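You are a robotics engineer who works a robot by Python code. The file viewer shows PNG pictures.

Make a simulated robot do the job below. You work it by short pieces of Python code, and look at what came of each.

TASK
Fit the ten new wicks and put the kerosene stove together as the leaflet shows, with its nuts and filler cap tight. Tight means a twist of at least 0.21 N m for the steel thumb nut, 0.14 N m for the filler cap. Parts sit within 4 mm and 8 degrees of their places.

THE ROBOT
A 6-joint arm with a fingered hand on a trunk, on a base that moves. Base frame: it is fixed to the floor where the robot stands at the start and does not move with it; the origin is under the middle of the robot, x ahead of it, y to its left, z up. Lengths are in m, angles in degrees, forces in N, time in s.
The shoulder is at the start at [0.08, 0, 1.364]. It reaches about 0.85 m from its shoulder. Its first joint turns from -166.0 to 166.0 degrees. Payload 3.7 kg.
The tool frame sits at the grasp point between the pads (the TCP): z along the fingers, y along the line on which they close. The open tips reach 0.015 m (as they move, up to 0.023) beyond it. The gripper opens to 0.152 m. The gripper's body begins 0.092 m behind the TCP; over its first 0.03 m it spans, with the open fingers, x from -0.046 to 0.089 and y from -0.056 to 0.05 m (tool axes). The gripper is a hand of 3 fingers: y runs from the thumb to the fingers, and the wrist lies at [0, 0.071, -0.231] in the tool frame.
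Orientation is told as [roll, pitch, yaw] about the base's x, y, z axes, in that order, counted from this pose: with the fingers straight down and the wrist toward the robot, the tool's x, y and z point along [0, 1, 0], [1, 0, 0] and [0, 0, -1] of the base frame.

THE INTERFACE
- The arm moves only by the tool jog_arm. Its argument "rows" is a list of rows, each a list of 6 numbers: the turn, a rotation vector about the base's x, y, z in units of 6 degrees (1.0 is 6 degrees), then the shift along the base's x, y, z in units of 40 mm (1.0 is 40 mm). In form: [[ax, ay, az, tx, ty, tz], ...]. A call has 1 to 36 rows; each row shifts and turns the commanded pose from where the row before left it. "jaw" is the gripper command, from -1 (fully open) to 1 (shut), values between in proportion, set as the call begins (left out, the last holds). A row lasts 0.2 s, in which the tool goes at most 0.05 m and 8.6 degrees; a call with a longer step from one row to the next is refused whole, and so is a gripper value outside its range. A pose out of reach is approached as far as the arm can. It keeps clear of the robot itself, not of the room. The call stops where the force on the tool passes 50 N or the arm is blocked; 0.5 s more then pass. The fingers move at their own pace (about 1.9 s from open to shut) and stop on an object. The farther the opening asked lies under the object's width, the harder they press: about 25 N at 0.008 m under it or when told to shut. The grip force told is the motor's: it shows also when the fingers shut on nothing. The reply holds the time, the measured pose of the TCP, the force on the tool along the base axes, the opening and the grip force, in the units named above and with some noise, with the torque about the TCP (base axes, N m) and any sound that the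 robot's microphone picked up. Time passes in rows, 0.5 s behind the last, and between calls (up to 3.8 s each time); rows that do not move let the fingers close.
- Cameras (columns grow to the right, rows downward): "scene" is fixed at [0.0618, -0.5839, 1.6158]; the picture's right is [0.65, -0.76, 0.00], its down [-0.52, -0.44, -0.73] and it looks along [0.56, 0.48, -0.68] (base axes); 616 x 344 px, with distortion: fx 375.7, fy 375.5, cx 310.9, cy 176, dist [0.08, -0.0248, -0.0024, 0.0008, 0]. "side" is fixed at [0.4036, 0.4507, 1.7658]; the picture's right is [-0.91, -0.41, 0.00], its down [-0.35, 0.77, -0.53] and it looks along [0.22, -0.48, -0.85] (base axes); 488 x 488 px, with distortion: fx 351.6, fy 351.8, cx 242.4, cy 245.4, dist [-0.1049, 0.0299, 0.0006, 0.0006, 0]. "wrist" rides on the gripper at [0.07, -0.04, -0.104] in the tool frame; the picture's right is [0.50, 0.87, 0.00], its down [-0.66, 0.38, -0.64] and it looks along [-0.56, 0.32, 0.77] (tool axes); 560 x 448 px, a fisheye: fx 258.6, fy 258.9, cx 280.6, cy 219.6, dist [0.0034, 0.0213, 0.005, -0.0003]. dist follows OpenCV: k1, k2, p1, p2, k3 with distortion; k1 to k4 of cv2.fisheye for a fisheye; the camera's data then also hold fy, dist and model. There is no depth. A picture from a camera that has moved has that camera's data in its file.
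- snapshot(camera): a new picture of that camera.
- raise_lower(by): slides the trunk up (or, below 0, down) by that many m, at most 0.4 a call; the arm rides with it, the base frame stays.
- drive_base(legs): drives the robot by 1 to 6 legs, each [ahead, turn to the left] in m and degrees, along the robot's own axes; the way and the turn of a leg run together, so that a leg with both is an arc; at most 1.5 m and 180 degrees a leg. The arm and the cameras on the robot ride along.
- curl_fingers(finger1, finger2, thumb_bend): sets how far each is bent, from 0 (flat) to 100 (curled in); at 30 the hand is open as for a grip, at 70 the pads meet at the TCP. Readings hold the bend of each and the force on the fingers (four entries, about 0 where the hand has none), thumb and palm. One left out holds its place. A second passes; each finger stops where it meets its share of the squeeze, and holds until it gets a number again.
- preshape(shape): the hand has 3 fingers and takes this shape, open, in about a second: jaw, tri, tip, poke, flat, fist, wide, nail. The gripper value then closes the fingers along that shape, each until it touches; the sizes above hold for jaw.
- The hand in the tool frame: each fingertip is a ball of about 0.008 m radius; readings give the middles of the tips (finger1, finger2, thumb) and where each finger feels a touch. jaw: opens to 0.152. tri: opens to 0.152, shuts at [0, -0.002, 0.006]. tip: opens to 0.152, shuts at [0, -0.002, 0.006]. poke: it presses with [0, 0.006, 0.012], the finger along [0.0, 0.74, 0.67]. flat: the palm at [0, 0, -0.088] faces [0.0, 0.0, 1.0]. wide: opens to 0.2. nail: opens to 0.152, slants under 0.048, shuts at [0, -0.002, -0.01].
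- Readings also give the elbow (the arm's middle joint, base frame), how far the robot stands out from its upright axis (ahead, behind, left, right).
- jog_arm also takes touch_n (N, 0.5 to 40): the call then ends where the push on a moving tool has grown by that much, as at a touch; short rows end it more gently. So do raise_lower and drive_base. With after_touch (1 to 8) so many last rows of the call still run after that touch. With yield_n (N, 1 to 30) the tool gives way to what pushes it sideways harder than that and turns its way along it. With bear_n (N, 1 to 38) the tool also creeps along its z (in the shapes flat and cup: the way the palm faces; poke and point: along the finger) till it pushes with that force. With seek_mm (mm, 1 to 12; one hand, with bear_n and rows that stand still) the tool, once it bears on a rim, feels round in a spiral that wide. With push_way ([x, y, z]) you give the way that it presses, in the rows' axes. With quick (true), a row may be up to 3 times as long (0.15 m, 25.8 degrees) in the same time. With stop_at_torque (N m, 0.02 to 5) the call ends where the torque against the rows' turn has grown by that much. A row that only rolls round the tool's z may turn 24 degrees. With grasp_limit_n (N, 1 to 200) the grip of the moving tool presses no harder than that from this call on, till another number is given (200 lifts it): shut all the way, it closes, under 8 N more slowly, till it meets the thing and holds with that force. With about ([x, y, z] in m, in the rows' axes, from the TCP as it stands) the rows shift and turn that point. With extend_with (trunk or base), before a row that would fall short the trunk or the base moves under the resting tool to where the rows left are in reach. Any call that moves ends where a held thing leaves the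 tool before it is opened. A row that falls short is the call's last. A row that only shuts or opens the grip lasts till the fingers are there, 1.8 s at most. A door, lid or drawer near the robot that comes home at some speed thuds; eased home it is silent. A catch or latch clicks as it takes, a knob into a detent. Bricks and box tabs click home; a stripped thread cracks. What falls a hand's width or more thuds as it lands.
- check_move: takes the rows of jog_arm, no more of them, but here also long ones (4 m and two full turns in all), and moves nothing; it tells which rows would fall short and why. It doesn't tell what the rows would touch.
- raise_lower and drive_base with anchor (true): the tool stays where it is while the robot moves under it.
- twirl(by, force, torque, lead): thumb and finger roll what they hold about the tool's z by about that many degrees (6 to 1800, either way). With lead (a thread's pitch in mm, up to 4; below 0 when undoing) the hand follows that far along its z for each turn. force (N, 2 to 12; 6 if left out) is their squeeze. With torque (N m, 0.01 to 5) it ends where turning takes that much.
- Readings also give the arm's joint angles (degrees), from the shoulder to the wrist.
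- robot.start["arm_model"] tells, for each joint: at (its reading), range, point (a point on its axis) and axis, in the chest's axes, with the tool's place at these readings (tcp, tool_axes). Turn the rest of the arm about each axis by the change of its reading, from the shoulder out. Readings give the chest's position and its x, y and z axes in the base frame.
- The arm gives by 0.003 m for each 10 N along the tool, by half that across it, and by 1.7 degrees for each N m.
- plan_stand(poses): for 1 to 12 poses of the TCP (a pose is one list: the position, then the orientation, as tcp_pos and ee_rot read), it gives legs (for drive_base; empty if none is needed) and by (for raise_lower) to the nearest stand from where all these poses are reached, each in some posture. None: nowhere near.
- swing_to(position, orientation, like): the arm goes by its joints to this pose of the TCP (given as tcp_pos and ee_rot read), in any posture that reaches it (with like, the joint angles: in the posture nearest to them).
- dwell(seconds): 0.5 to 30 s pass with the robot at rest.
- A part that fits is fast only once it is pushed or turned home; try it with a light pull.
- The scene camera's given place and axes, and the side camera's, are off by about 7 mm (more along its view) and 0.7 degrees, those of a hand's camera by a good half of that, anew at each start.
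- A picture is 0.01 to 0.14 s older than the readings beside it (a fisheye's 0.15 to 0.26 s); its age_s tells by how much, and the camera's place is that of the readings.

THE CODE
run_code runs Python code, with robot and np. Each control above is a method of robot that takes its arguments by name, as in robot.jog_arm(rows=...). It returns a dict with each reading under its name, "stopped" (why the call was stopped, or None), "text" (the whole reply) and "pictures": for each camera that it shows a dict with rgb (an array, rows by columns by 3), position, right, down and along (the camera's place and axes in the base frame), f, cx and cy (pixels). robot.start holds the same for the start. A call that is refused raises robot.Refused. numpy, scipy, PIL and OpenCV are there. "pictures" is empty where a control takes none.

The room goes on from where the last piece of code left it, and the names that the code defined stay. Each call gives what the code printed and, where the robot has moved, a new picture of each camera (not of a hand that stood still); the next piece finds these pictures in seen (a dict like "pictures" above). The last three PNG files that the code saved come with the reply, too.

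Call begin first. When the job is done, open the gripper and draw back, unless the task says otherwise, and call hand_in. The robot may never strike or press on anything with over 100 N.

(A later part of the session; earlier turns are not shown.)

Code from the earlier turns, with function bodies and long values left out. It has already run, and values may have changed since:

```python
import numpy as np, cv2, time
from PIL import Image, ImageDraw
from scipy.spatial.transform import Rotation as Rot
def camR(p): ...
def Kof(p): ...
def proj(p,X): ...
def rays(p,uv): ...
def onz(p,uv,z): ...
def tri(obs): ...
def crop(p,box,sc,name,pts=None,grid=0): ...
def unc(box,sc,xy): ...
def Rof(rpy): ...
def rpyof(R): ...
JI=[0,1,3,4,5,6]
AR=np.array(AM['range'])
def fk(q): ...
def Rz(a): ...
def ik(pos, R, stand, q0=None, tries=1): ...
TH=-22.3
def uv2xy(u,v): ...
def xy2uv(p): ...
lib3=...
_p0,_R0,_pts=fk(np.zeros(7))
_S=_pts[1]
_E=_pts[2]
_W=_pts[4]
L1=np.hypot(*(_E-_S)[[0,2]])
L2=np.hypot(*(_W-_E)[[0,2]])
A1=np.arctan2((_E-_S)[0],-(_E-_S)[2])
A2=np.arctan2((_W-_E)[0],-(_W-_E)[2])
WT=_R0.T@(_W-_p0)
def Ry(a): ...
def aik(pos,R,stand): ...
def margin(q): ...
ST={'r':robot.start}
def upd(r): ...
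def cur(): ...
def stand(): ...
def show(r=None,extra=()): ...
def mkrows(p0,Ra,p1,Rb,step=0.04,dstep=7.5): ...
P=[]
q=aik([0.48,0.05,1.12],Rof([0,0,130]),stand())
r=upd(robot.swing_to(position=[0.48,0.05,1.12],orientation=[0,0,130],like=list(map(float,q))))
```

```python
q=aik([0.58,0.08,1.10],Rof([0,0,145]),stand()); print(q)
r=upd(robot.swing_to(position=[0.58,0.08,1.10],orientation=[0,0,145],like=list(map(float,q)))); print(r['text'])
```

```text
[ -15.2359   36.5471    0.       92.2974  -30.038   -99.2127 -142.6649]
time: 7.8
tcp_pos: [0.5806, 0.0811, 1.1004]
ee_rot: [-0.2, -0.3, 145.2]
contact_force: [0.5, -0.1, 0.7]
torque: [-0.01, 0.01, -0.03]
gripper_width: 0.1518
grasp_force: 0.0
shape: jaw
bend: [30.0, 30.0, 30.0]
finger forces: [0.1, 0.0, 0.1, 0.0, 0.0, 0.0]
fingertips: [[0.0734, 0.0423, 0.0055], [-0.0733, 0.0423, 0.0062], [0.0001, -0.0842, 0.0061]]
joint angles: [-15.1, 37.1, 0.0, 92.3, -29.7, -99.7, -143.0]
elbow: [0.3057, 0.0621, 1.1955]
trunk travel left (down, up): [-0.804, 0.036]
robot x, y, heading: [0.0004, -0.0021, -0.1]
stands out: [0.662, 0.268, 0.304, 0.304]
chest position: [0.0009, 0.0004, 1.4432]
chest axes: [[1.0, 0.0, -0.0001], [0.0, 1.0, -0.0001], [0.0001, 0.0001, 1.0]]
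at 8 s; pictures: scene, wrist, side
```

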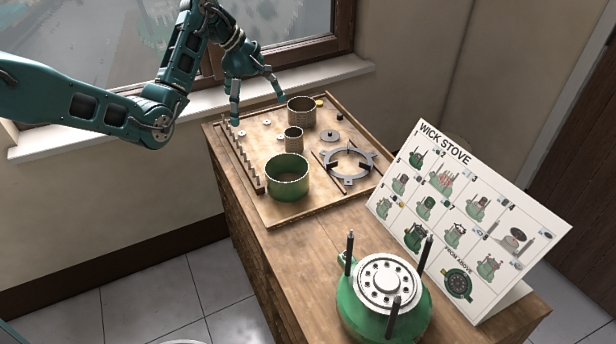

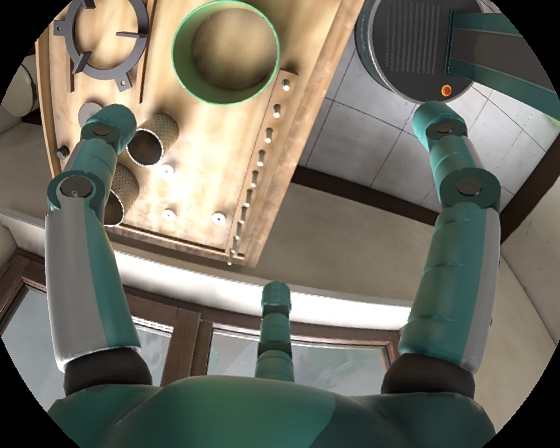

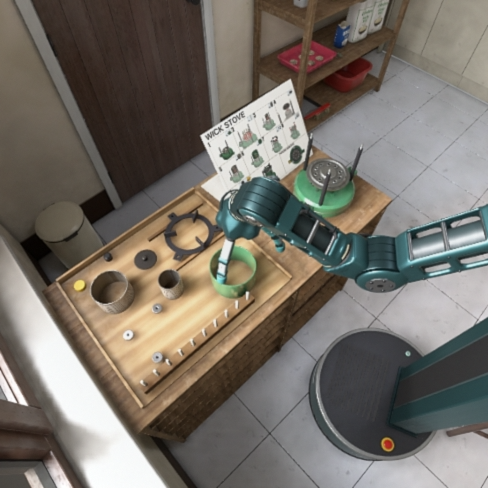

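```python
sd=seen['side']; sc=seen['scene']; wr=seen['wrist']
pts=[]
for v in np.arange(-0.4,0.75,0.02):
    for u,z in ((0.413,0.79),(0.413,0.0),(0.44,0.0)):
        pts.append(np.r_[uv2xy(u,v),z])
for a in np.arange(0,360,6): pts.append([0.268*np.cos(np.radians(a)),0.268*np.sin(np.radians(a)),0.0])
crop(sd,(100,160,488,488),3,'a.png',proj(sd,pts))
crop(sc,(100,60,400,344),3.5,'b.png',proj(sc,pts))
crop(wr,(0,0,560,448),2,'c.png',proj(wr,pts))
```

```text
at 8 s; pictures: a.png, b.png, c.png
```

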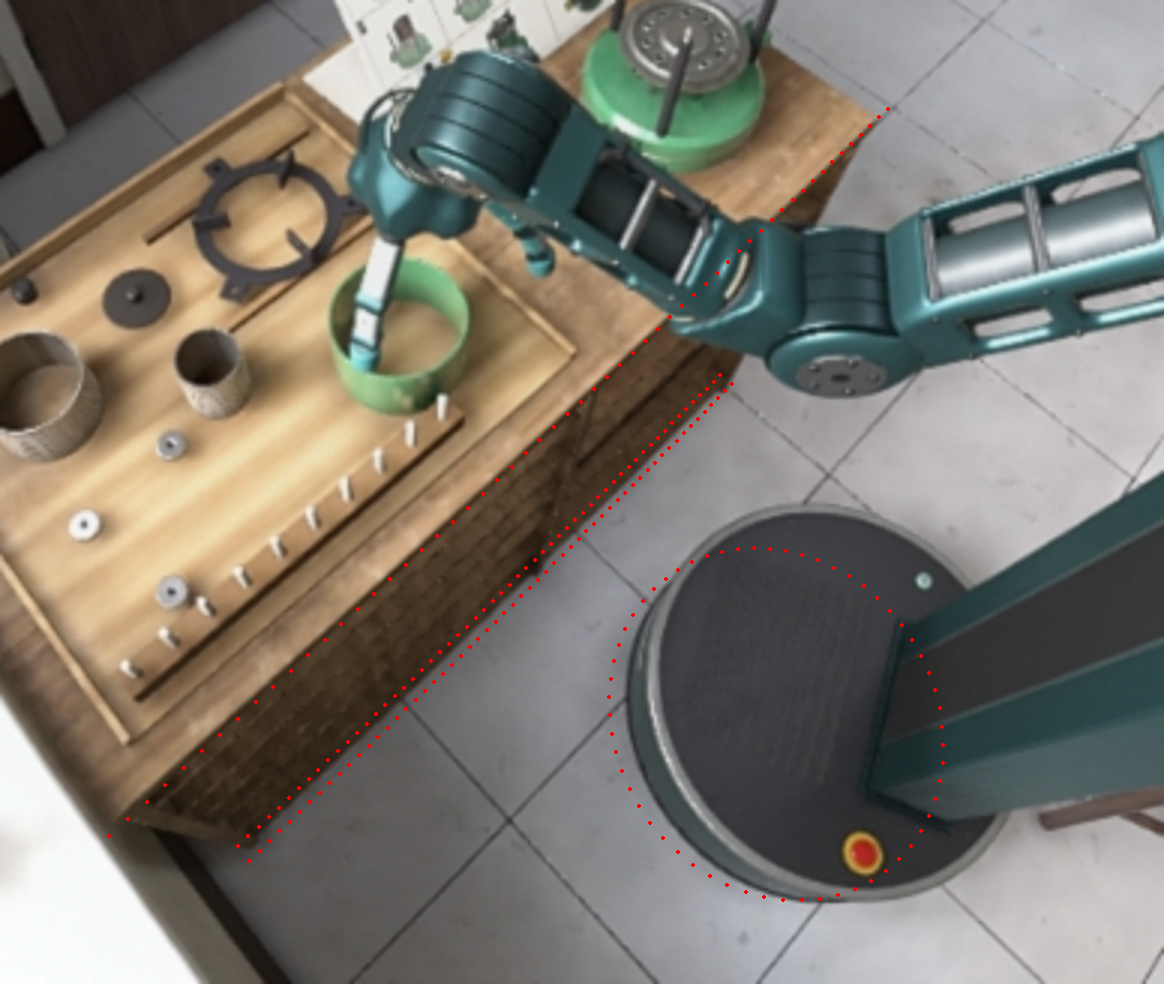

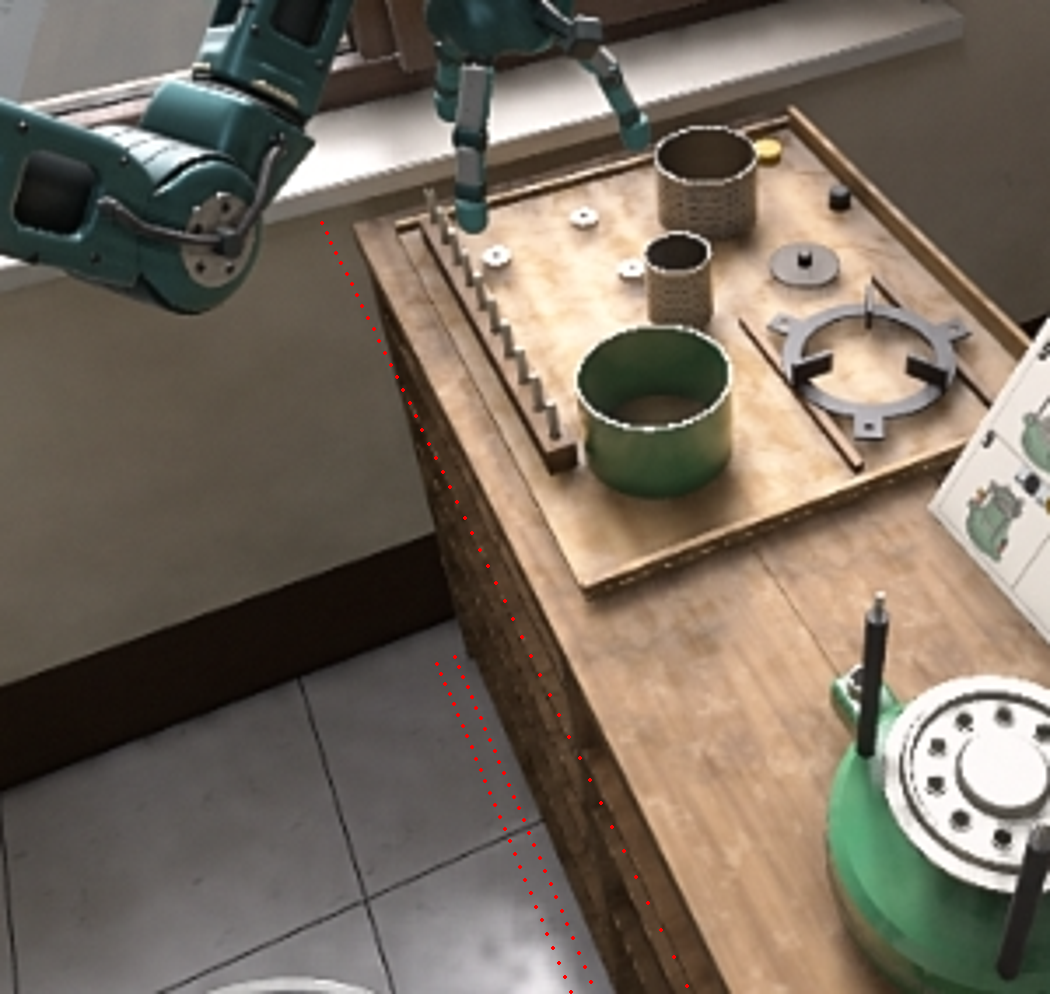

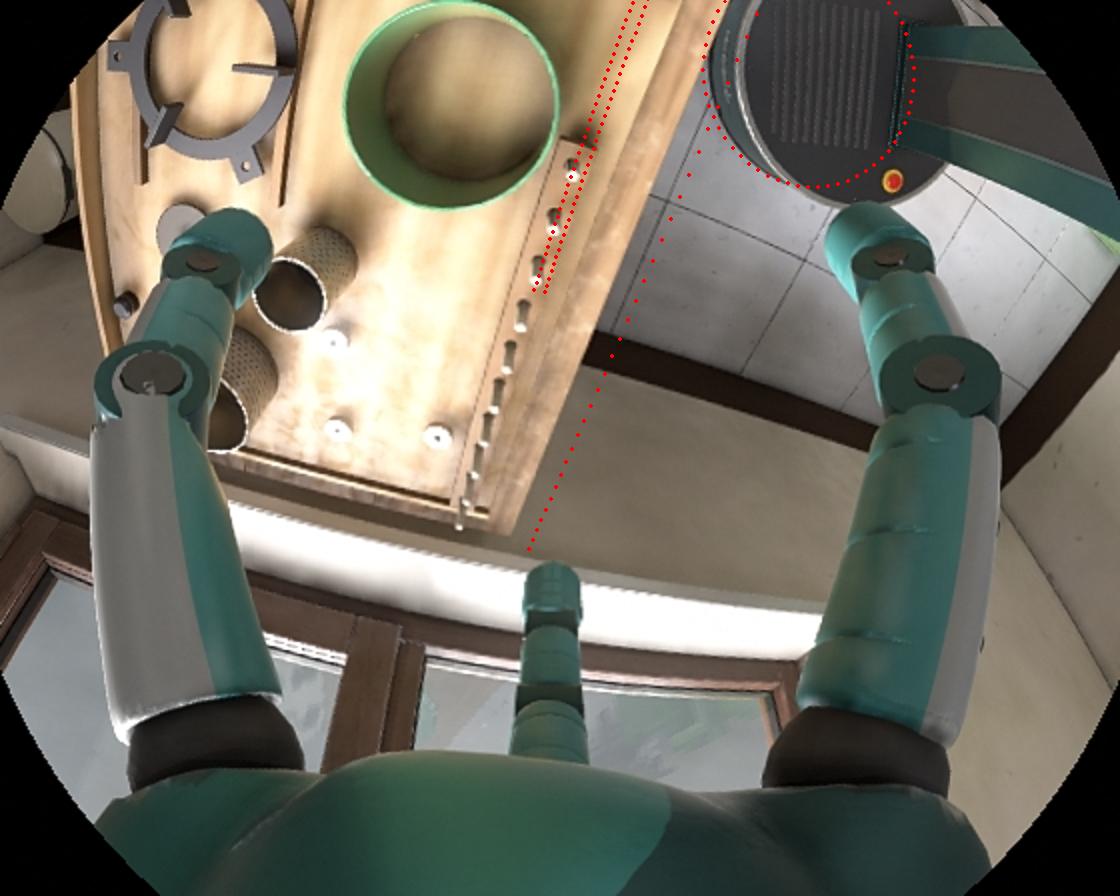

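```python
tx,ty=uv2xy(0.11,0.12); a=np.degrees(np.arctan2(ty,tx)); d=np.hypot(tx,ty)
r=upd(robot.drive_base(legs=[[0,float(a)],[float(d),0],[0,float(TH-a)]])); print(r['text'])
print(xy2uv(stand()),stand())
```

```text
time: 12.9
tcp_pos: [0.7175, -0.0723, 1.1002]
ee_rot: [0.0, -0.1, 123.0]
contact_force: [-0.1, -0.3, 0.6]
torque: [-0.02, -0.04, -0.01]
gripper_width: 0.1518
grasp_force: 0.0
shape: jaw
bend: [30.0, 30.0, 30.0]
finger forces: [0.0, 0.0, 0.0, 0.0, 0.0, 0.0]
fingertips: [[0.0734, 0.0423, 0.0055], [-0.0733, 0.0423, 0.0062], [0.0001, -0.0842, 0.0061]]
joint angles: [-15.2, 37.1, 0.0, 92.2, -29.9, -99.6, -142.9]
elbow: [0.4569, 0.0137, 1.192]
trunk travel left (down, up): [-0.803, 0.037]
robot x, y, heading: [0.1507, 0.0688, -22.0]
stands out: [0.663, 0.268, 0.304, 0.304]
chest position: [0.1507, 0.0712, 1.4419]
chest axes: [[0.9263, -0.3767, -0.0002], [0.3767, 0.9263, -0.0004], [0.0003, 0.0003, 1.0]]
[0.1124 0.1231] [0.1507, 0.0712, np.float64(-22.13018442277735), 1.4419]
at 13 s; pictures: scene, wrist, side
```

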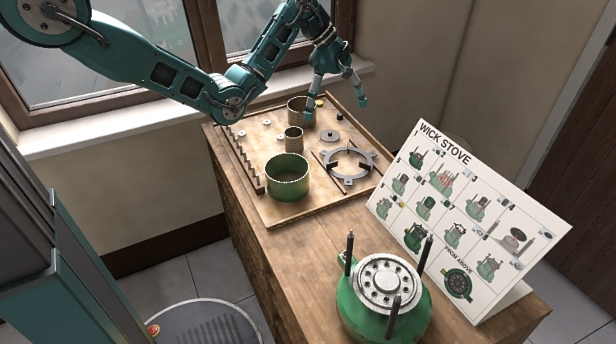

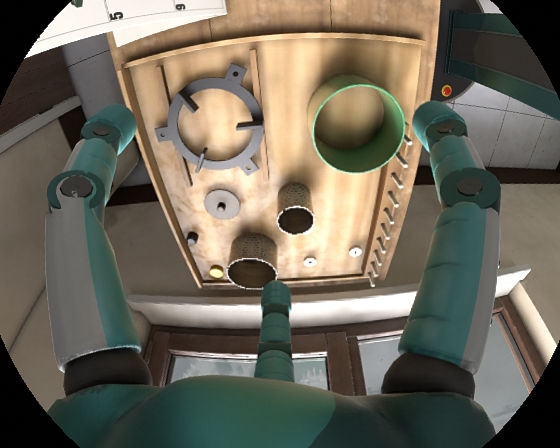

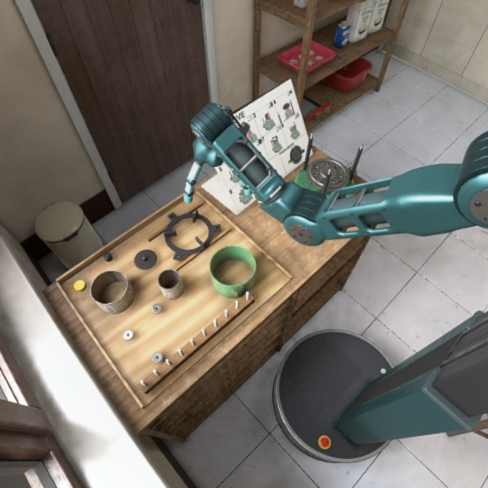

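```python
lib4=r'''
import pickle,os
w0=robot.start['pictures']['wrist']
CAMP=np.array([0.07,-0.04,-0.104])
def P3(u,v,z): return np.r_[uv2xy(u,v),z]
# obstacles: vertical cylinders name:(x,y,r,ztop)
OBS={'stove':(0.49,-0.4175,0.115,0.92),'pA':(0.4783,-0.3256,0.008,1.02),'pB':(0.5736,-0.4527,0.008,1.02),'pC':(0.4143,-0.4743,0.008,1.02),
'green':(0.637,0.017,0.068,0.88),'inner':(0.787,0.128,0.03,0.875),'outer':(0.932,0.222,0.05,0.875),'ring':(0.835,-0.066,0.1,0.84)}
def sdf(X,skip=()):
    X=np.atleast_2d(X); U=X@Rz(TH); out={}
    def box(lo,hi):
        d=np.maximum(np.array(lo)-U,U-np.array(hi)); return np.linalg.norm(np.maximum(d,0),axis=1)+np.minimum(d.max(1),0)
    out['table']=box([0.42,-0.40,0],[0.98,0.73,0.795])
    out['rack']=box([0.485,0.26,0],[0.52,0.66,0.865])
    out['sill']=box([-1,0.73,0.84],[2,1.5,0.93]); out['wall']=box([-1,0.82,0],[2,1.5,3])
    dpl=-(U[:,0]-0.76)*0.885+(U[:,2]-0.795)*0.466
    out['leaflet']=np.maximum(box([0.755,-0.335,0.7],[0.98,0.10,1.065]),dpl)
    for k,(x,y,r,zt) in OBS.items():
        d=np.c_[np.hypot(X[:,0]-x,X[:,1]-y)-r,X[:,2]-zt]
        out[k]=np.linalg.norm(np.maximum(d,0),axis=1)+np.minimum(d.max(1),0)
    return {k:v for k,v in out.items() if k not in skip}
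def spheres(pos,R,st,q,w=None,fingers=True):
    w=ST['r']['gripper_width'] if w is None else w
    _,_,pts=fk(q); pts=np.array(pts)@Rz(st[2]).T+[st[0],st[1],st[3]]
    Sx=[]
    for t in np.linspace(0.3,1,5): Sx.append(np.r_[pts[1]+(pts[2]-pts[1])*t,0.07])
    for t in np.linspace(0.2,1,5): Sx.append(np.r_[pts[2]+(pts[4]-pts[2])*t,0.055])
    for p,r in (([0,0.035,-0.185],0.05),([0,0,-0.125],0.052),(CAMP+[0.003,-0.002,-0.008],0.022)): Sx.append(np.r_[pos+R@np.array(p),r])
    if fingers:
      for a in (30,150,270):
        e=np.array([np.cos(np.radians(a)),np.sin(np.radians(a)),0]); rt=w/2+0.008
        tip=e*rt+[0,0,0.006]; kn=e*(0.05+0.25*rt)+[0,0,-0.04]; b=e*0.04+[0,0,-0.095]
        for p,r in ((tip,0.009),((tip+kn)/2,0.011),(kn,0.012),((kn+b)/2,0.012)): Sx.append(np.r_[pos+R@p,r])
    return np.array(Sx)
def clear(pos,R,st=None,skip=(),w=None,fingers=True):
    st=st or stand(); q=aik(pos,R,st)
    if q is None: return -99,-1,'reach',None
    Sx=spheres(np.array(pos),R,st,q,w,fingers); D=sdf(Sx[:,:3],skip)
    k=min(D,key=lambda k:(D[k]-Sx[:,3]).min()); i=int(np.argmin(D[k]-Sx[:,3]))
    return margin(q),float(D[k][i]-Sx[i,3]),k+':%d'%i,q
def pathcheck(p0,Ra,p1,Rb,st=None,skip=(),w=None,fingers=True):
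    rv=Rot.from_matrix(Rb@Ra.T).as_rotvec(); n=int(max(2,np.linalg.norm(np.array(p1)-p0)/0.015,np.linalg.norm(rv)/0.08))+1
    mm,cc,kk,ql,jump=99,9,'',None,0
    for t in np.linspace(0,1,n)[1:]:
        m,c,k,q=clear(p0+(np.array(p1)-p0)*t,Rot.from_rotvec(rv*t).as_matrix()@Ra,st,skip,w,fingers)
        mm=min(mm,m)
        if c<cc: cc,kk=c,k
        if q is not None and ql is not None: jump=max(jump,np.abs(q-ql).max())
        ql=q
    return mm,cc,kk,jump
def jog(rows,**kw):
    r=upd(robot.jog_arm(rows=[list(map(float,x)) for x in rows],**kw)); return r
def move(p1,Rb=None,step=0.035,dstep=7.0,skip=(),minc=0.01,check=True,hold=0,fingers=True,**kw):
    p0,Ra=cur(); Rb=Ra if Rb is None else (Rof(Rb) if np.ndim(Rb)==1 else Rb); p1=np.array(p1,float)
    if check:
        mm,cc,kk,jump=pathcheck(p0,Ra,p1,Rb,skip=skip,fingers=fingers)
        if mm<1.0 or cc<minc or jump>40: raise RuntimeError('path: margin %.1f clear %.3f %s jump %.0f'%(mm,cc,kk,jump))
    rows=mkrows(p0,Ra,p1,Rb,step,dstep)+[[0]*6]*hold
    for i in range(0,len(rows),36):
        r=jog(rows[i:i+36],**kw)
        if r['stopped']: print('STOPPED',r['stopped']); break
    return r
def err(p1,Rb):
    p0,Ra=cur(); Rb=Rof(Rb) if np.ndim(Rb)==1 else Rb
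    return (np.array(p1)-p0)*1000,Rot.from_matrix(Rb@Ra.T).as_rotvec(degrees=True)
if 'PICS' not in globals(): PICS={}
def snap(name=None,cam='wrist',n=1):
    ps=[robot.snapshot(camera=cam)['pictures'][cam] for i in range(n)]
    p=dict(ps[-1]); 
    if n>1: p['rgb']=np.mean([x['rgb'] for x in ps],axis=0).round().astype(np.uint8)
    p['read']={k:ST['r'].get(k) for k in ('tcp_pos','ee_rot','fingertips','gripper_width','joint angles','chest position')}
    if name: PICS[name]=p
    return p
'''
open('lib4.py','w').write(lib4); exec(lib4)
Rt=Rof(robot.start['ee_rot']); print(Rt.T@(w0['position']-robot.start['tcp_pos']), camR(w0)@Rt)
Rt=cur()[1]; print(Rt.T@(seen['wrist']['position']-cur()[0]), camR(seen['wrist'])@Rt)
CAMR=np.array([[0.5,0.866,0],[-0.6634,0.383,-0.6428],[-0.5567,0.3214,0.766]])
def lookposes(C,T,up=22):
    d=np.array(T)-C; d/=np.linalg.norm(d); dt=CAMR[2]*np.cos(np.radians(up))-CAMR[1]*np.sin(np.radians(up))
    Ra=Rot.align_vectors([d],[dt])[0].as_matrix(); out=[]
    for a in range(0,360,15):
        R=Rot.from_rotvec(d*np.radians(a)).as_matrix()@Ra; pos=C-R@CAMP
        m,c,k,q=clear(pos,R)
        if m>5: out.append((a,pos,R,m,c,k,q))
    return out
for C,T in ((P3(0.66,0.02,1.08),P3(0.835,0.0,0.93)),(P3(0.68,-0.2,1.17),P3(0.845,-0.2,0.94))):
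    print()
    for a,pos,R,m,c,k,q in lookposes(C,T): print(a,pos,np.round(rpyof(R)),round(m),round(c,3),k,np.round(q))
```

```text
[ 0.0711 -0.0392 -0.1036] [[ 0.5002  0.8659  0.0011]
 [-0.6626  0.3835 -0.6433]
 [-0.5574  0.3211  0.7656]]
[ 0.0693 -0.0415 -0.1031] [[ 0.5005  0.8659  0.0008]
 [-0.6623  0.3834 -0.6437]
 [-0.5576  0.3217  0.7653]]

0 [ 0.7268 -0.29    1.0336] [-29. -14.  37.] 18 0.034 leaflet:17 [  5.  40.   0.  67. -36. -97. -58.]
15 [ 0.7206 -0.2998  1.0327] [-23. -23.  25.] 14 0.038 leaflet:17 [   9.   42.    0.   65.  -25. -101.  -51.]
30 [ 0.7131 -0.308   1.0296] [-14. -32.  11.] 11 0.044 leaflet:17 [  14.   43.    0.   63.  -14. -104.  -43.]
45 [ 0.7047 -0.3142  1.0245] [ -2. -38.  -5.] 9 0.05 leaflet:17 [  18.   43.    0.   62.   -3. -106.  -35.]
60 [ 0.696  -0.3179  1.0177] [ 12. -41. -24.] 9 0.058 leaflet:17 [  23.   42.    0.   61.    9. -106.  -26.]
75 [ 0.6877 -0.3188  1.0096] [ 27. -40. -43.] 10 0.065 leaflet:17 [  27.   40.    0.   60.   21. -105.  -18.]
90 [ 0.6802 -0.3169  1.0009] [ 40. -35. -61.] 13 0.063 pA:11 [  30.   37.    0.   60.   32. -102.  -11.]
105 [ 0.6742 -0.3122  0.9921] [ 50. -28. -76.] 17 0.047 pA:11 [ 33.  33.   0.  61.  43. -98.  -3.]
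120 [ 0.67   -0.3053  0.9838] [ 58. -18. -89.] 22 0.025 pA:10 [ 34.  28.   0.  62.  54. -93.   4.]
135 [ 0.6679 -0.2964  0.9766] [  62.   -8. -100.] 28 0.007 pA:10 [ 35.  23.   0.  64.  64. -87.  10.]
150 [ 0.668  -0.2862  0.9709] [  65.    3. -110.] 37 0.006 pA:9 [ 34.  18.   0.  65.  74. -78.  15.]
165 [ 0.6704 -0.2754  0.9673] [  66.   14. -119.] 47 0.022 pA:9 [ 31.  13.   0.  67.  85. -68.  20.]
180 [ 0.6748 -0.2648  0.9658] [  65.   26. -129.] 59 0.053 pA:9 [ 27.   9.   0.  69.  97. -56.  22.]
195 [ 0.681  -0.255   0.9667] [  61.   37. -141.] 52 0.084 table:17 [ 21.   6.   0.  71. 112. -43.  20.]
210 [ 0.6886 -0.2467  0.9698] [  54.   47. -156.] 28 0.079 leaflet:17 [ 13.   5.   0.  73. 136. -30.  10.]
240 [ 0.7057 -0.2369  0.9818] [ 21.  58. 158.] 27 0.065 leaflet:17 [  -1.    7.    0.   75. -137.  -25.  -55.]
255 [ 0.714  -0.236   0.9898] [ -0.  57. 130.] 55 0.057 leaflet:17 [  -6.   10.    0.   75. -109.  -35.  -72.]
270 [ 0.7214 -0.2379  0.9986] [-17.  51. 107.] 69 0.05 leaflet:17 [ -8.  15.   0.  75. -93. -46. -77.]
285 [ 0.7274 -0.2425  1.0074] [-27.  42.  90.] 58 0.043 leaflet:17 [ -9.  19.   0.  75. -82. -57. -78.]
300 [ 0.7317 -0.2495  1.0157] [-32.  31.  77.] 48 0.038 leaflet:17 [ -8.  24.   0.  74. -72. -67. -77.]
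315 [ 0.7338 -0.2584  1.0229] [-34.  20.  66.] 39 0.034 leaflet:17 [ -6.  29.   0.  72. -64. -76. -74.]
330 [ 0.7336 -0.2685  1.0285] [-34.   9.  57.] 31 0.032 leaflet:17 [ -3.  33.   0.  71. -55. -84. -69.]
345 [ 0.7313 -0.2793  1.0321] [-33.  -3.  47.] 24 0.032 leaflet:17 [  1.  37.   0.  69. -46. -91. -64.]

0 [ 0.6574 -0.4678  1.0935] [-20.   4.  57.] 40 0.047 leaflet:17 [ 22.  58.   0.  43. -40. -75. -93.]
195 [ 0.5848 -0.4618  1.0436] [  51.   20. -125.] 25 0.017 pB:17 [ 51.  44.   0.  41.  76. -90.  35.]
210 [ 0.5893 -0.4511  1.0437] [  48.   28. -138.] 36 0.018 pB:17 [ 50.  33.   0.  58.  81. -79.  52.]
225 [ 0.5959 -0.4417  1.0455] [  42.   35. -153.] 50 0.037 pB:17 [ 47.  26.   0.  70.  81. -65.  66.]
240 [ 0.6041 -0.4342  1.049 ] [  34.   41. -171.] 65 0.045 pB:14 [ 42.  21.   0.  79.  76. -50.  82.]
255 [ 0.6134 -0.4293  1.0538] [ 23.  44. 170.] 62 0.03 pB:13 [ 37.  19.   0.  85.  63. -35. 103.]
270 [ 0.6232 -0.4271  1.0597] [ 11.  44. 149.] 32 0.015 pB:13 [ 31.  19.   0.  88.  34. -26. 140.]
300 [ 0.6415 -0.4316  1.073 ] [-10.  36. 111.] 25 0.008 pB:13 [  23.   26.    0.   85.  -26.  -39. -147.]
315 [ 0.6487 -0.4379  1.0796] [-16.  29.  96.] 42 0.021 pB:13 [  20.   32.    0.   80.  -36.  -50. -130.]
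330 [ 0.654  -0.4465  1.0854] [-19.  21.  82.] 54 0.037 pB:13 [  20.   40.    0.   71.  -41.  -61. -117.]
345 [ 0.6569 -0.4567  1.0901] [-20.  12.  69.] 45 0.053 pB:13 [  20.   48.    0.   60.  -42.  -70. -105.]
at 13 s; pictures: none, as the robot has not moved
```

```python
def camtcp(p):
    R=camR(p).T@CAMR; U,_,Vt=np.linalg.svd(R); R=U@Vt
    return p['position']-R@CAMP,R
PICS['t0']=seen['wrist']
t=time.time()
move([0.70,-0.20,1.12],[-25,9,70]); show()
move([0.725,-0.265,1.035],[-34,9,57],hold=3); show()
p=snap('leafL',n=4); print(camtcp(p)[0],rpyof(camtcp(p)[1]),time.time()-t)
im=Image.fromarray(p['rgb']); im.resize((1680,1344),Image.LANCZOS).save('a.png')
```

```text
t 15.3 tcp [0.7019, -0.2029, 1.1198] [-25.2, 9.1, 69.8] F [0.6, -0.3, 0.1] T [-0.01, 0.0, 0.03] w 0.1518 g 0.1 q [-6.9, 32.2, 0.0, 97.8, -51.4, -100.1, -101.4] stop: None
t 16.7 tcp [0.7227, -0.2605, 1.0341] [-33.8, 9.1, 57.3] F [-0.5, 0.3, -0.1] T [-0.01, -0.01, -0.04] w 0.1518 g 0.0 q [-3.6, 31.4, 0.0, 75.3, -55.1, -86.0, -72.3] stop: None
[ 0.7226 -0.2619  1.0327] [-33.8387   9.0662  57.2022] 11.28768014907837
at 17 s; pictures: scene, wrist, side, a.png
```

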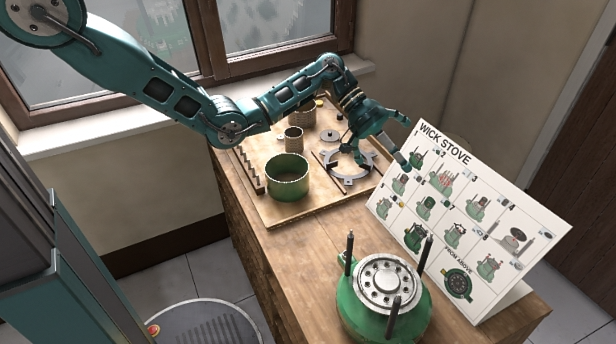

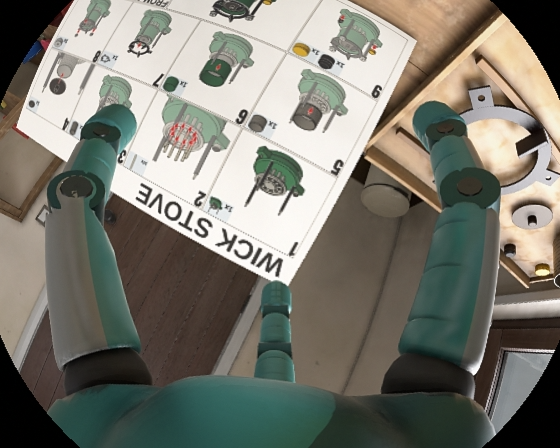

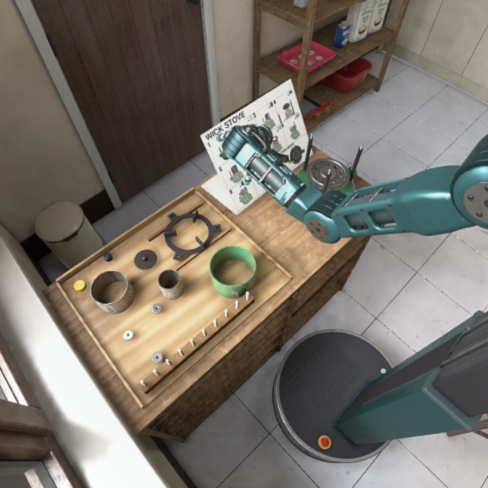

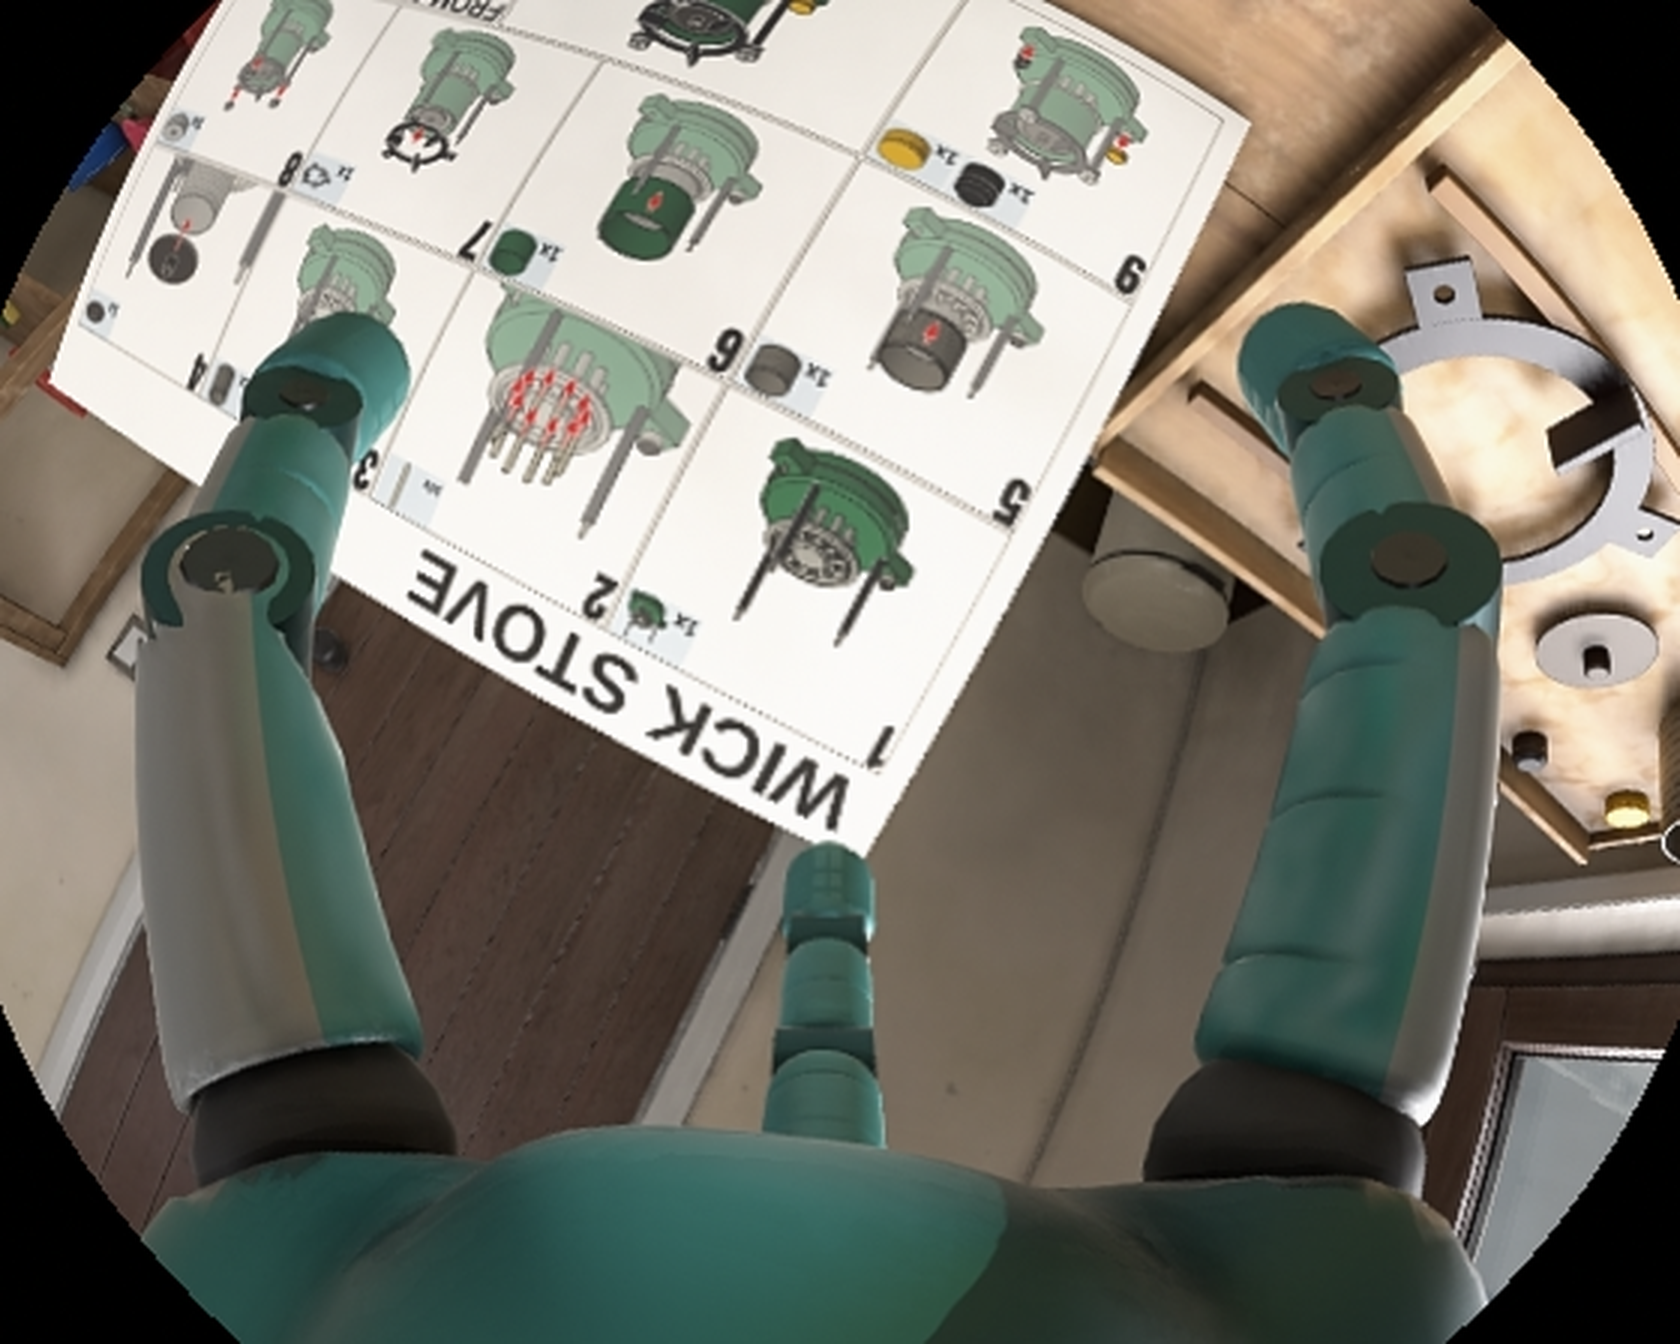

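```python
def rect(p,O,ex,ey,W,H,res,name=None):
    xs=np.arange(0,W,res); ys=np.arange(0,H,res); gx,gy=np.meshgrid(xs,ys)
    X=np.array(O)+gx.reshape(-1,1)*np.array(ex)+gy.reshape(-1,1)*np.array(ey)
    uv=proj(p,X).astype(np.float32).reshape(len(ys),len(xs),2)
    out=cv2.remap(np.ascontiguousarray(p['rgb']),uv[...,0],uv[...,1],cv2.INTER_CUBIC)
    if name: Image.fromarray(out).save(name)
    return out
TL=np.array([0.8693,-0.2596,1.0537]); ex=P3(0,-1,0); ey=P3(-0.47,0,-0.883)
rect(PICS['leafL'],TL-0.01*ex+0.02*ey,ex,ey,0.32,0.29,0.00022,'a.png')
r=upd(robot.dwell(seconds=0.5)); show()
move([0.69,-0.27,1.13],[-25,9,65],hold=2); show()
move([0.65,-0.44,1.13],[-20,9,65],hold=2); show()
move([0.650,-0.46,1.10],[-20,9,65],hold=3); show()
p=snap('leafR',n=4); print(camtcp(p)[0],rpyof(camtcp(p)[1]))
rect(p,TL+0.12*ex+0.02*ey,ex,ey,0.32,0.29,0.00022,'b.png');
```

```text
t 17.2 tcp [0.7228, -0.2606, 1.0339] [-33.7, 9.1, 57.3] F [-0.8, -0.2, 0.0] T [0.0, -0.01, -0.04] w 0.1518 g 0.1 q [-3.6, 31.4, 0.0, 75.3, -55.1, -86.0, -72.3] stop: None
t 18.4 tcp [0.6898, -0.2709, 1.131] [-25.1, 8.8, 64.9] F [-0.4, 0.4, -0.4] T [-0.03, -0.03, -0.01] w 0.1518 g 0.1 q [0.8, 36.4, 0.0, 92.5, -49.6, -98.0, -101.7] stop: None
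t 20.3 tcp [0.6517, -0.4413, 1.1296] [-20.1, 8.8, 64.8] F [-0.2, 0.3, 0.7] T [-0.01, 0.03, 0.01] w 0.1518 g 0.0 q [19.5, 49.8, 0.0, 66.3, -40.4, -81.5, -107.1] stop: None
t 21.5 tcp [0.6501, -0.4585, 1.101] [-19.9, 9.3, 65.4] F [0.2, 0.1, 0.2] T [-0.01, -0.02, -0.02] w 0.1518 g 0.0 q [21.0, 50.5, 0.0, 58.4, -40.8, -74.8, -103.9] stop: None
[ 0.6517 -0.4604  1.1013] [-19.9992   9.3035  65.37  ]
at 21 s; pictures: scene, wrist, side, a.png, b.png
```

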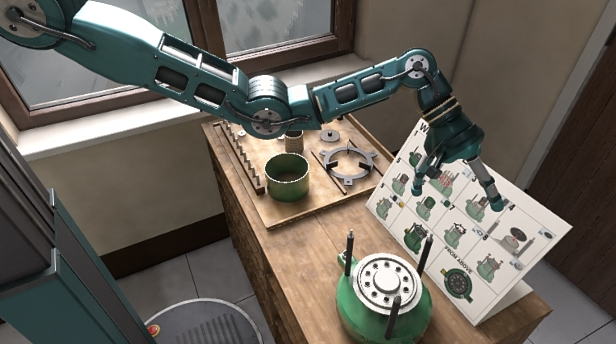

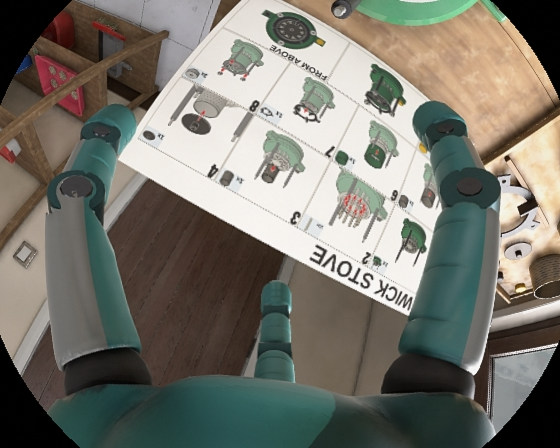

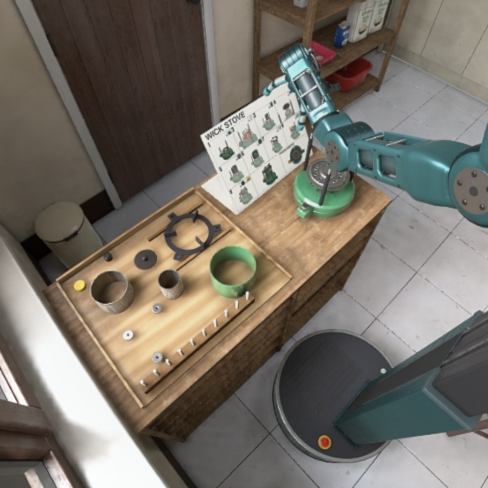

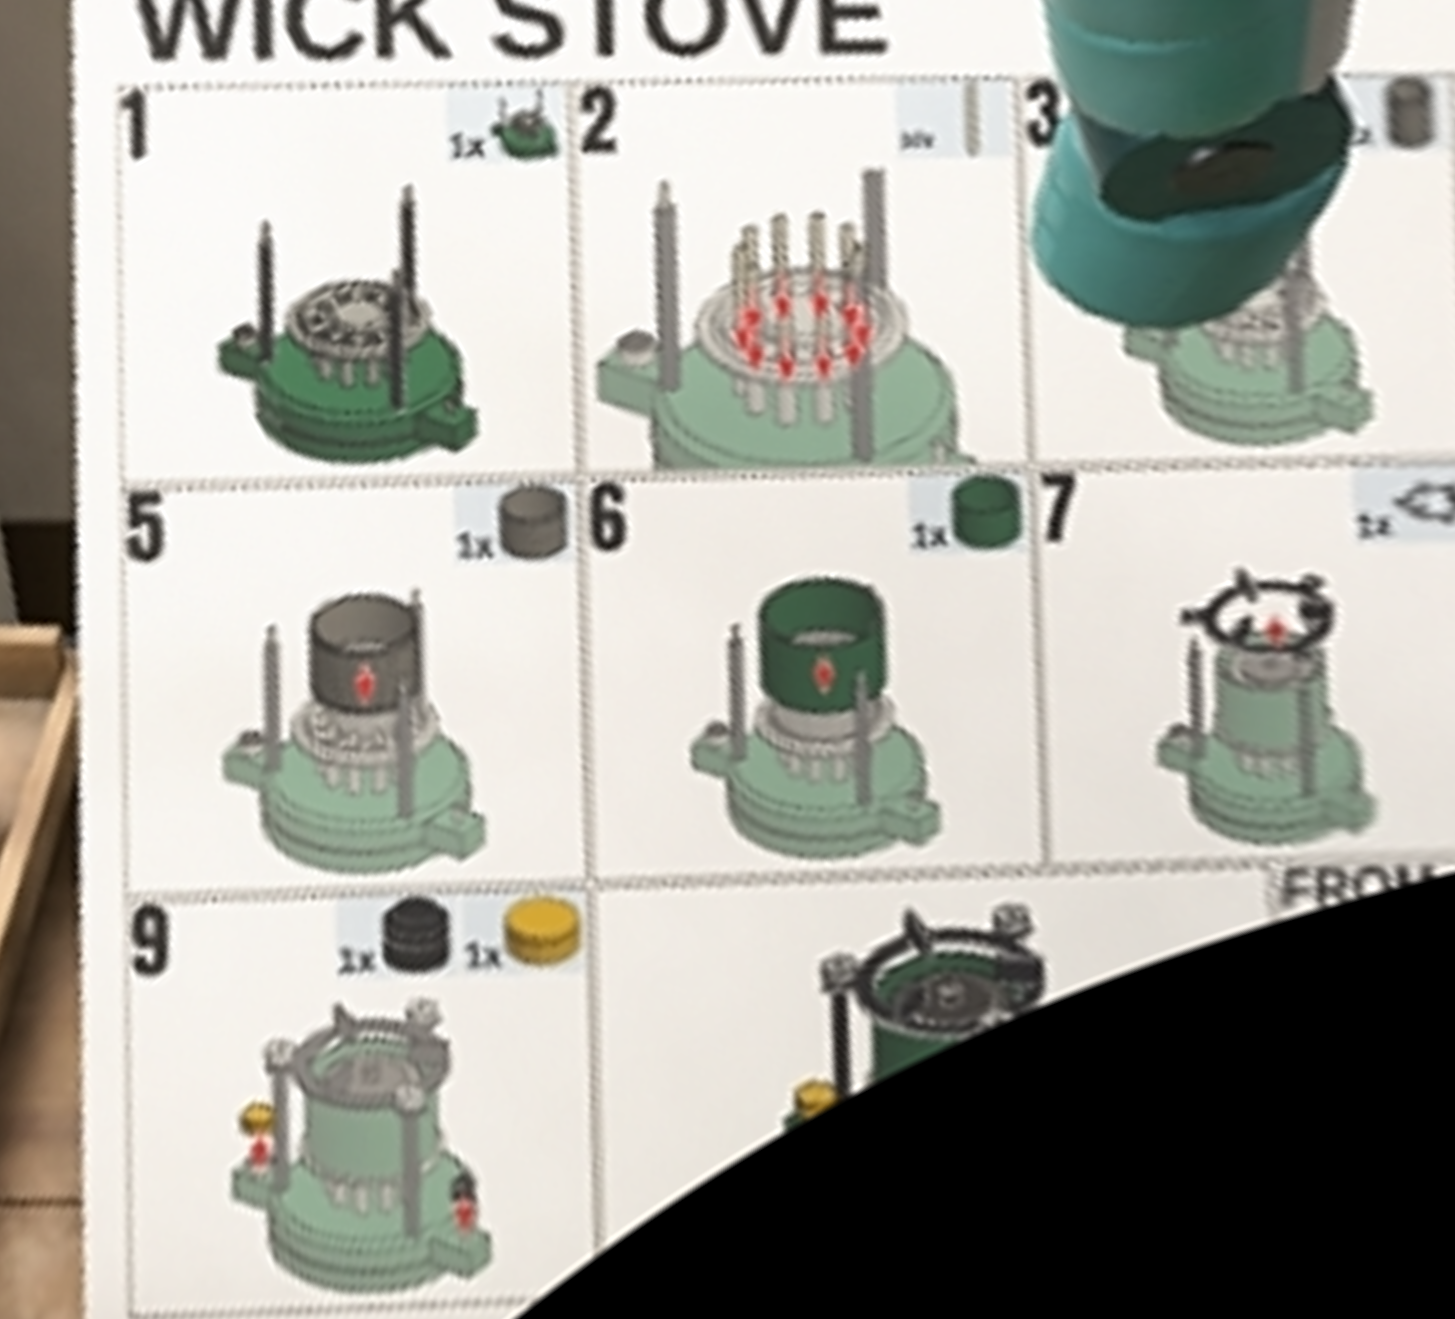

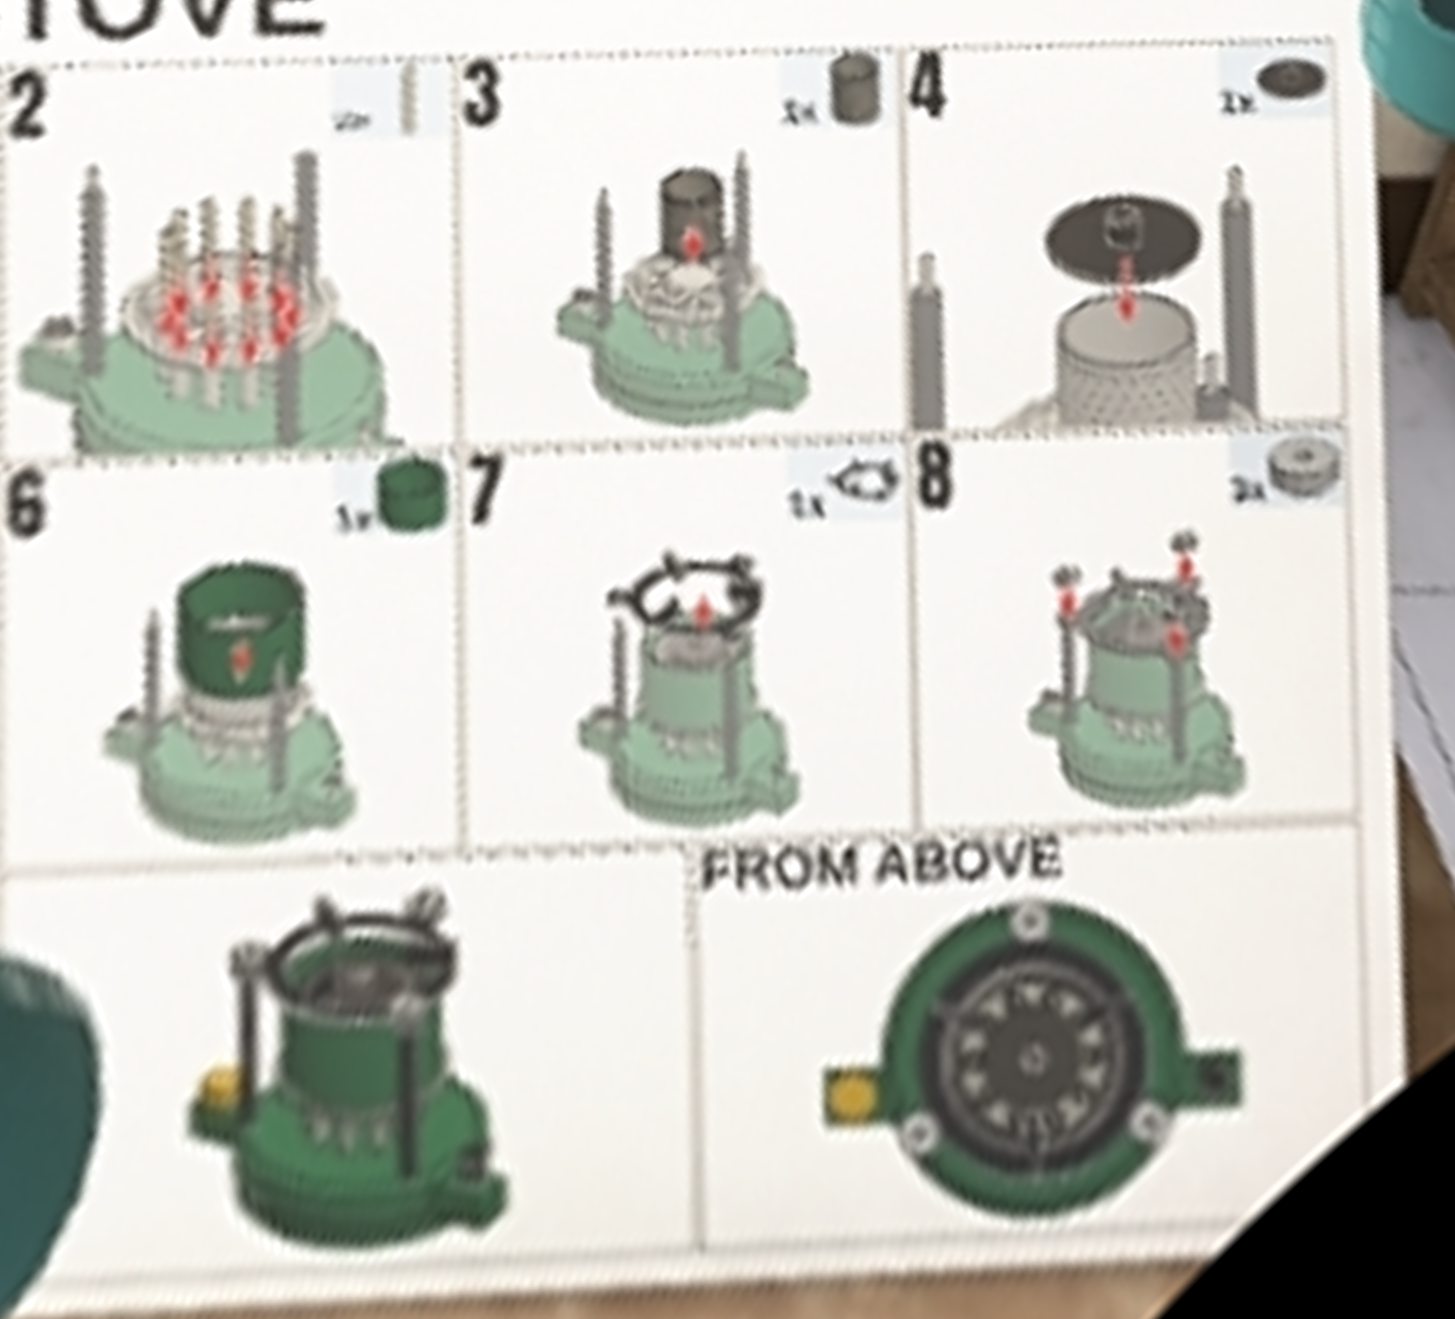

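```python
def look(name,pos,rpy,n=2,**kw):
    move(pos,rpy,hold=3,**kw); p=snap(name,n=n); c,R=camtcp(p)
    print(name,'tgt',np.array(pos),'read',ST['r']['tcp_pos'],'cam-read mm',np.round((c-cur()[0])*1000,1),np.round(rpyof(R)-ST['r']['ee_rot'],2),'chest',ST['r']['chest position'],'q',ST['r']['joint angles'])
    return p
move([0.58,-0.44,1.13],[-10,5,70],hold=1)
look('s0',[0.50,-0.40,1.10],[0,0,75])
look('s1',[0.53,-0.40,1.06],[0,0,45])
look('s2',[0.49,-0.38,1.06],[0,0,100])
look('s3',[0.49,-0.42,1.06],[0,0,75])
def sheet(names,fn,box=(0,0,560,448),sc=1.5,nc=2,ptsf=None):
    ims=[crop(PICS[n] if isinstance(n,str) else n,box,sc,None,None if ptsf is None else ptsf(PICS[n] if isinstance(n,str) else n)) for n in names]; w,h=ims[0].size
    out=Image.new('RGB',(w*nc,h*((len(ims)+nc-1)//nc)))
    for i,im in enumerate(ims): out.paste(im,((i%nc)*w,(i//nc)*h))
    out.save(fn)
sheet(['s0','s1','s2','s3'],'a.png',(80,0,480,300),2)
```

```text
s0 tgt [ 0.5 -0.4  1.1] read [0.4983, -0.3971, 1.1027] cam-read mm [-0.2  0.8 -1.6] [-0.07  0.02 -0.01] chest [0.1505, 0.0711, 1.4415] q [29.6, 38.9, 0.0, 89.0, -31.6, -99.5, -140.0]
s1 tgt [ 0.53 -0.4   1.06] read [0.5298, -0.4011, 1.0603] cam-read mm [-0.1 -0.7 -1.3] [-0.07 -0.04 -0.18] chest [0.15, 0.0713, 1.4415] q [25.6, 46.5, 0.0, 63.7, -41.9, -103.8, -105.1]
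s2 tgt [ 0.49 -0.38  1.06] read [0.49, -0.3815, 1.059] cam-read mm [ 0.3 -0.2  0.1] [ 0.05 -0.05 -0.03] chest [0.1504, 0.0711, 1.4415] q [32.2, 30.3, 0.0, 95.4, -16.2, -88.8, -159.5]
s3 tgt [ 0.49 -0.42  1.06] read [0.4915, -0.4185, 1.0604] cam-read mm [ 0.2 -1.   0.9] [-0.08 -0.    0.01] chest [0.1501, 0.0715, 1.4415] q [31.9, 38.2, 0.0, 80.6, -30.0, -90.9, -137.4]
at 29 s; pictures: scene, wrist, side, a.png
```

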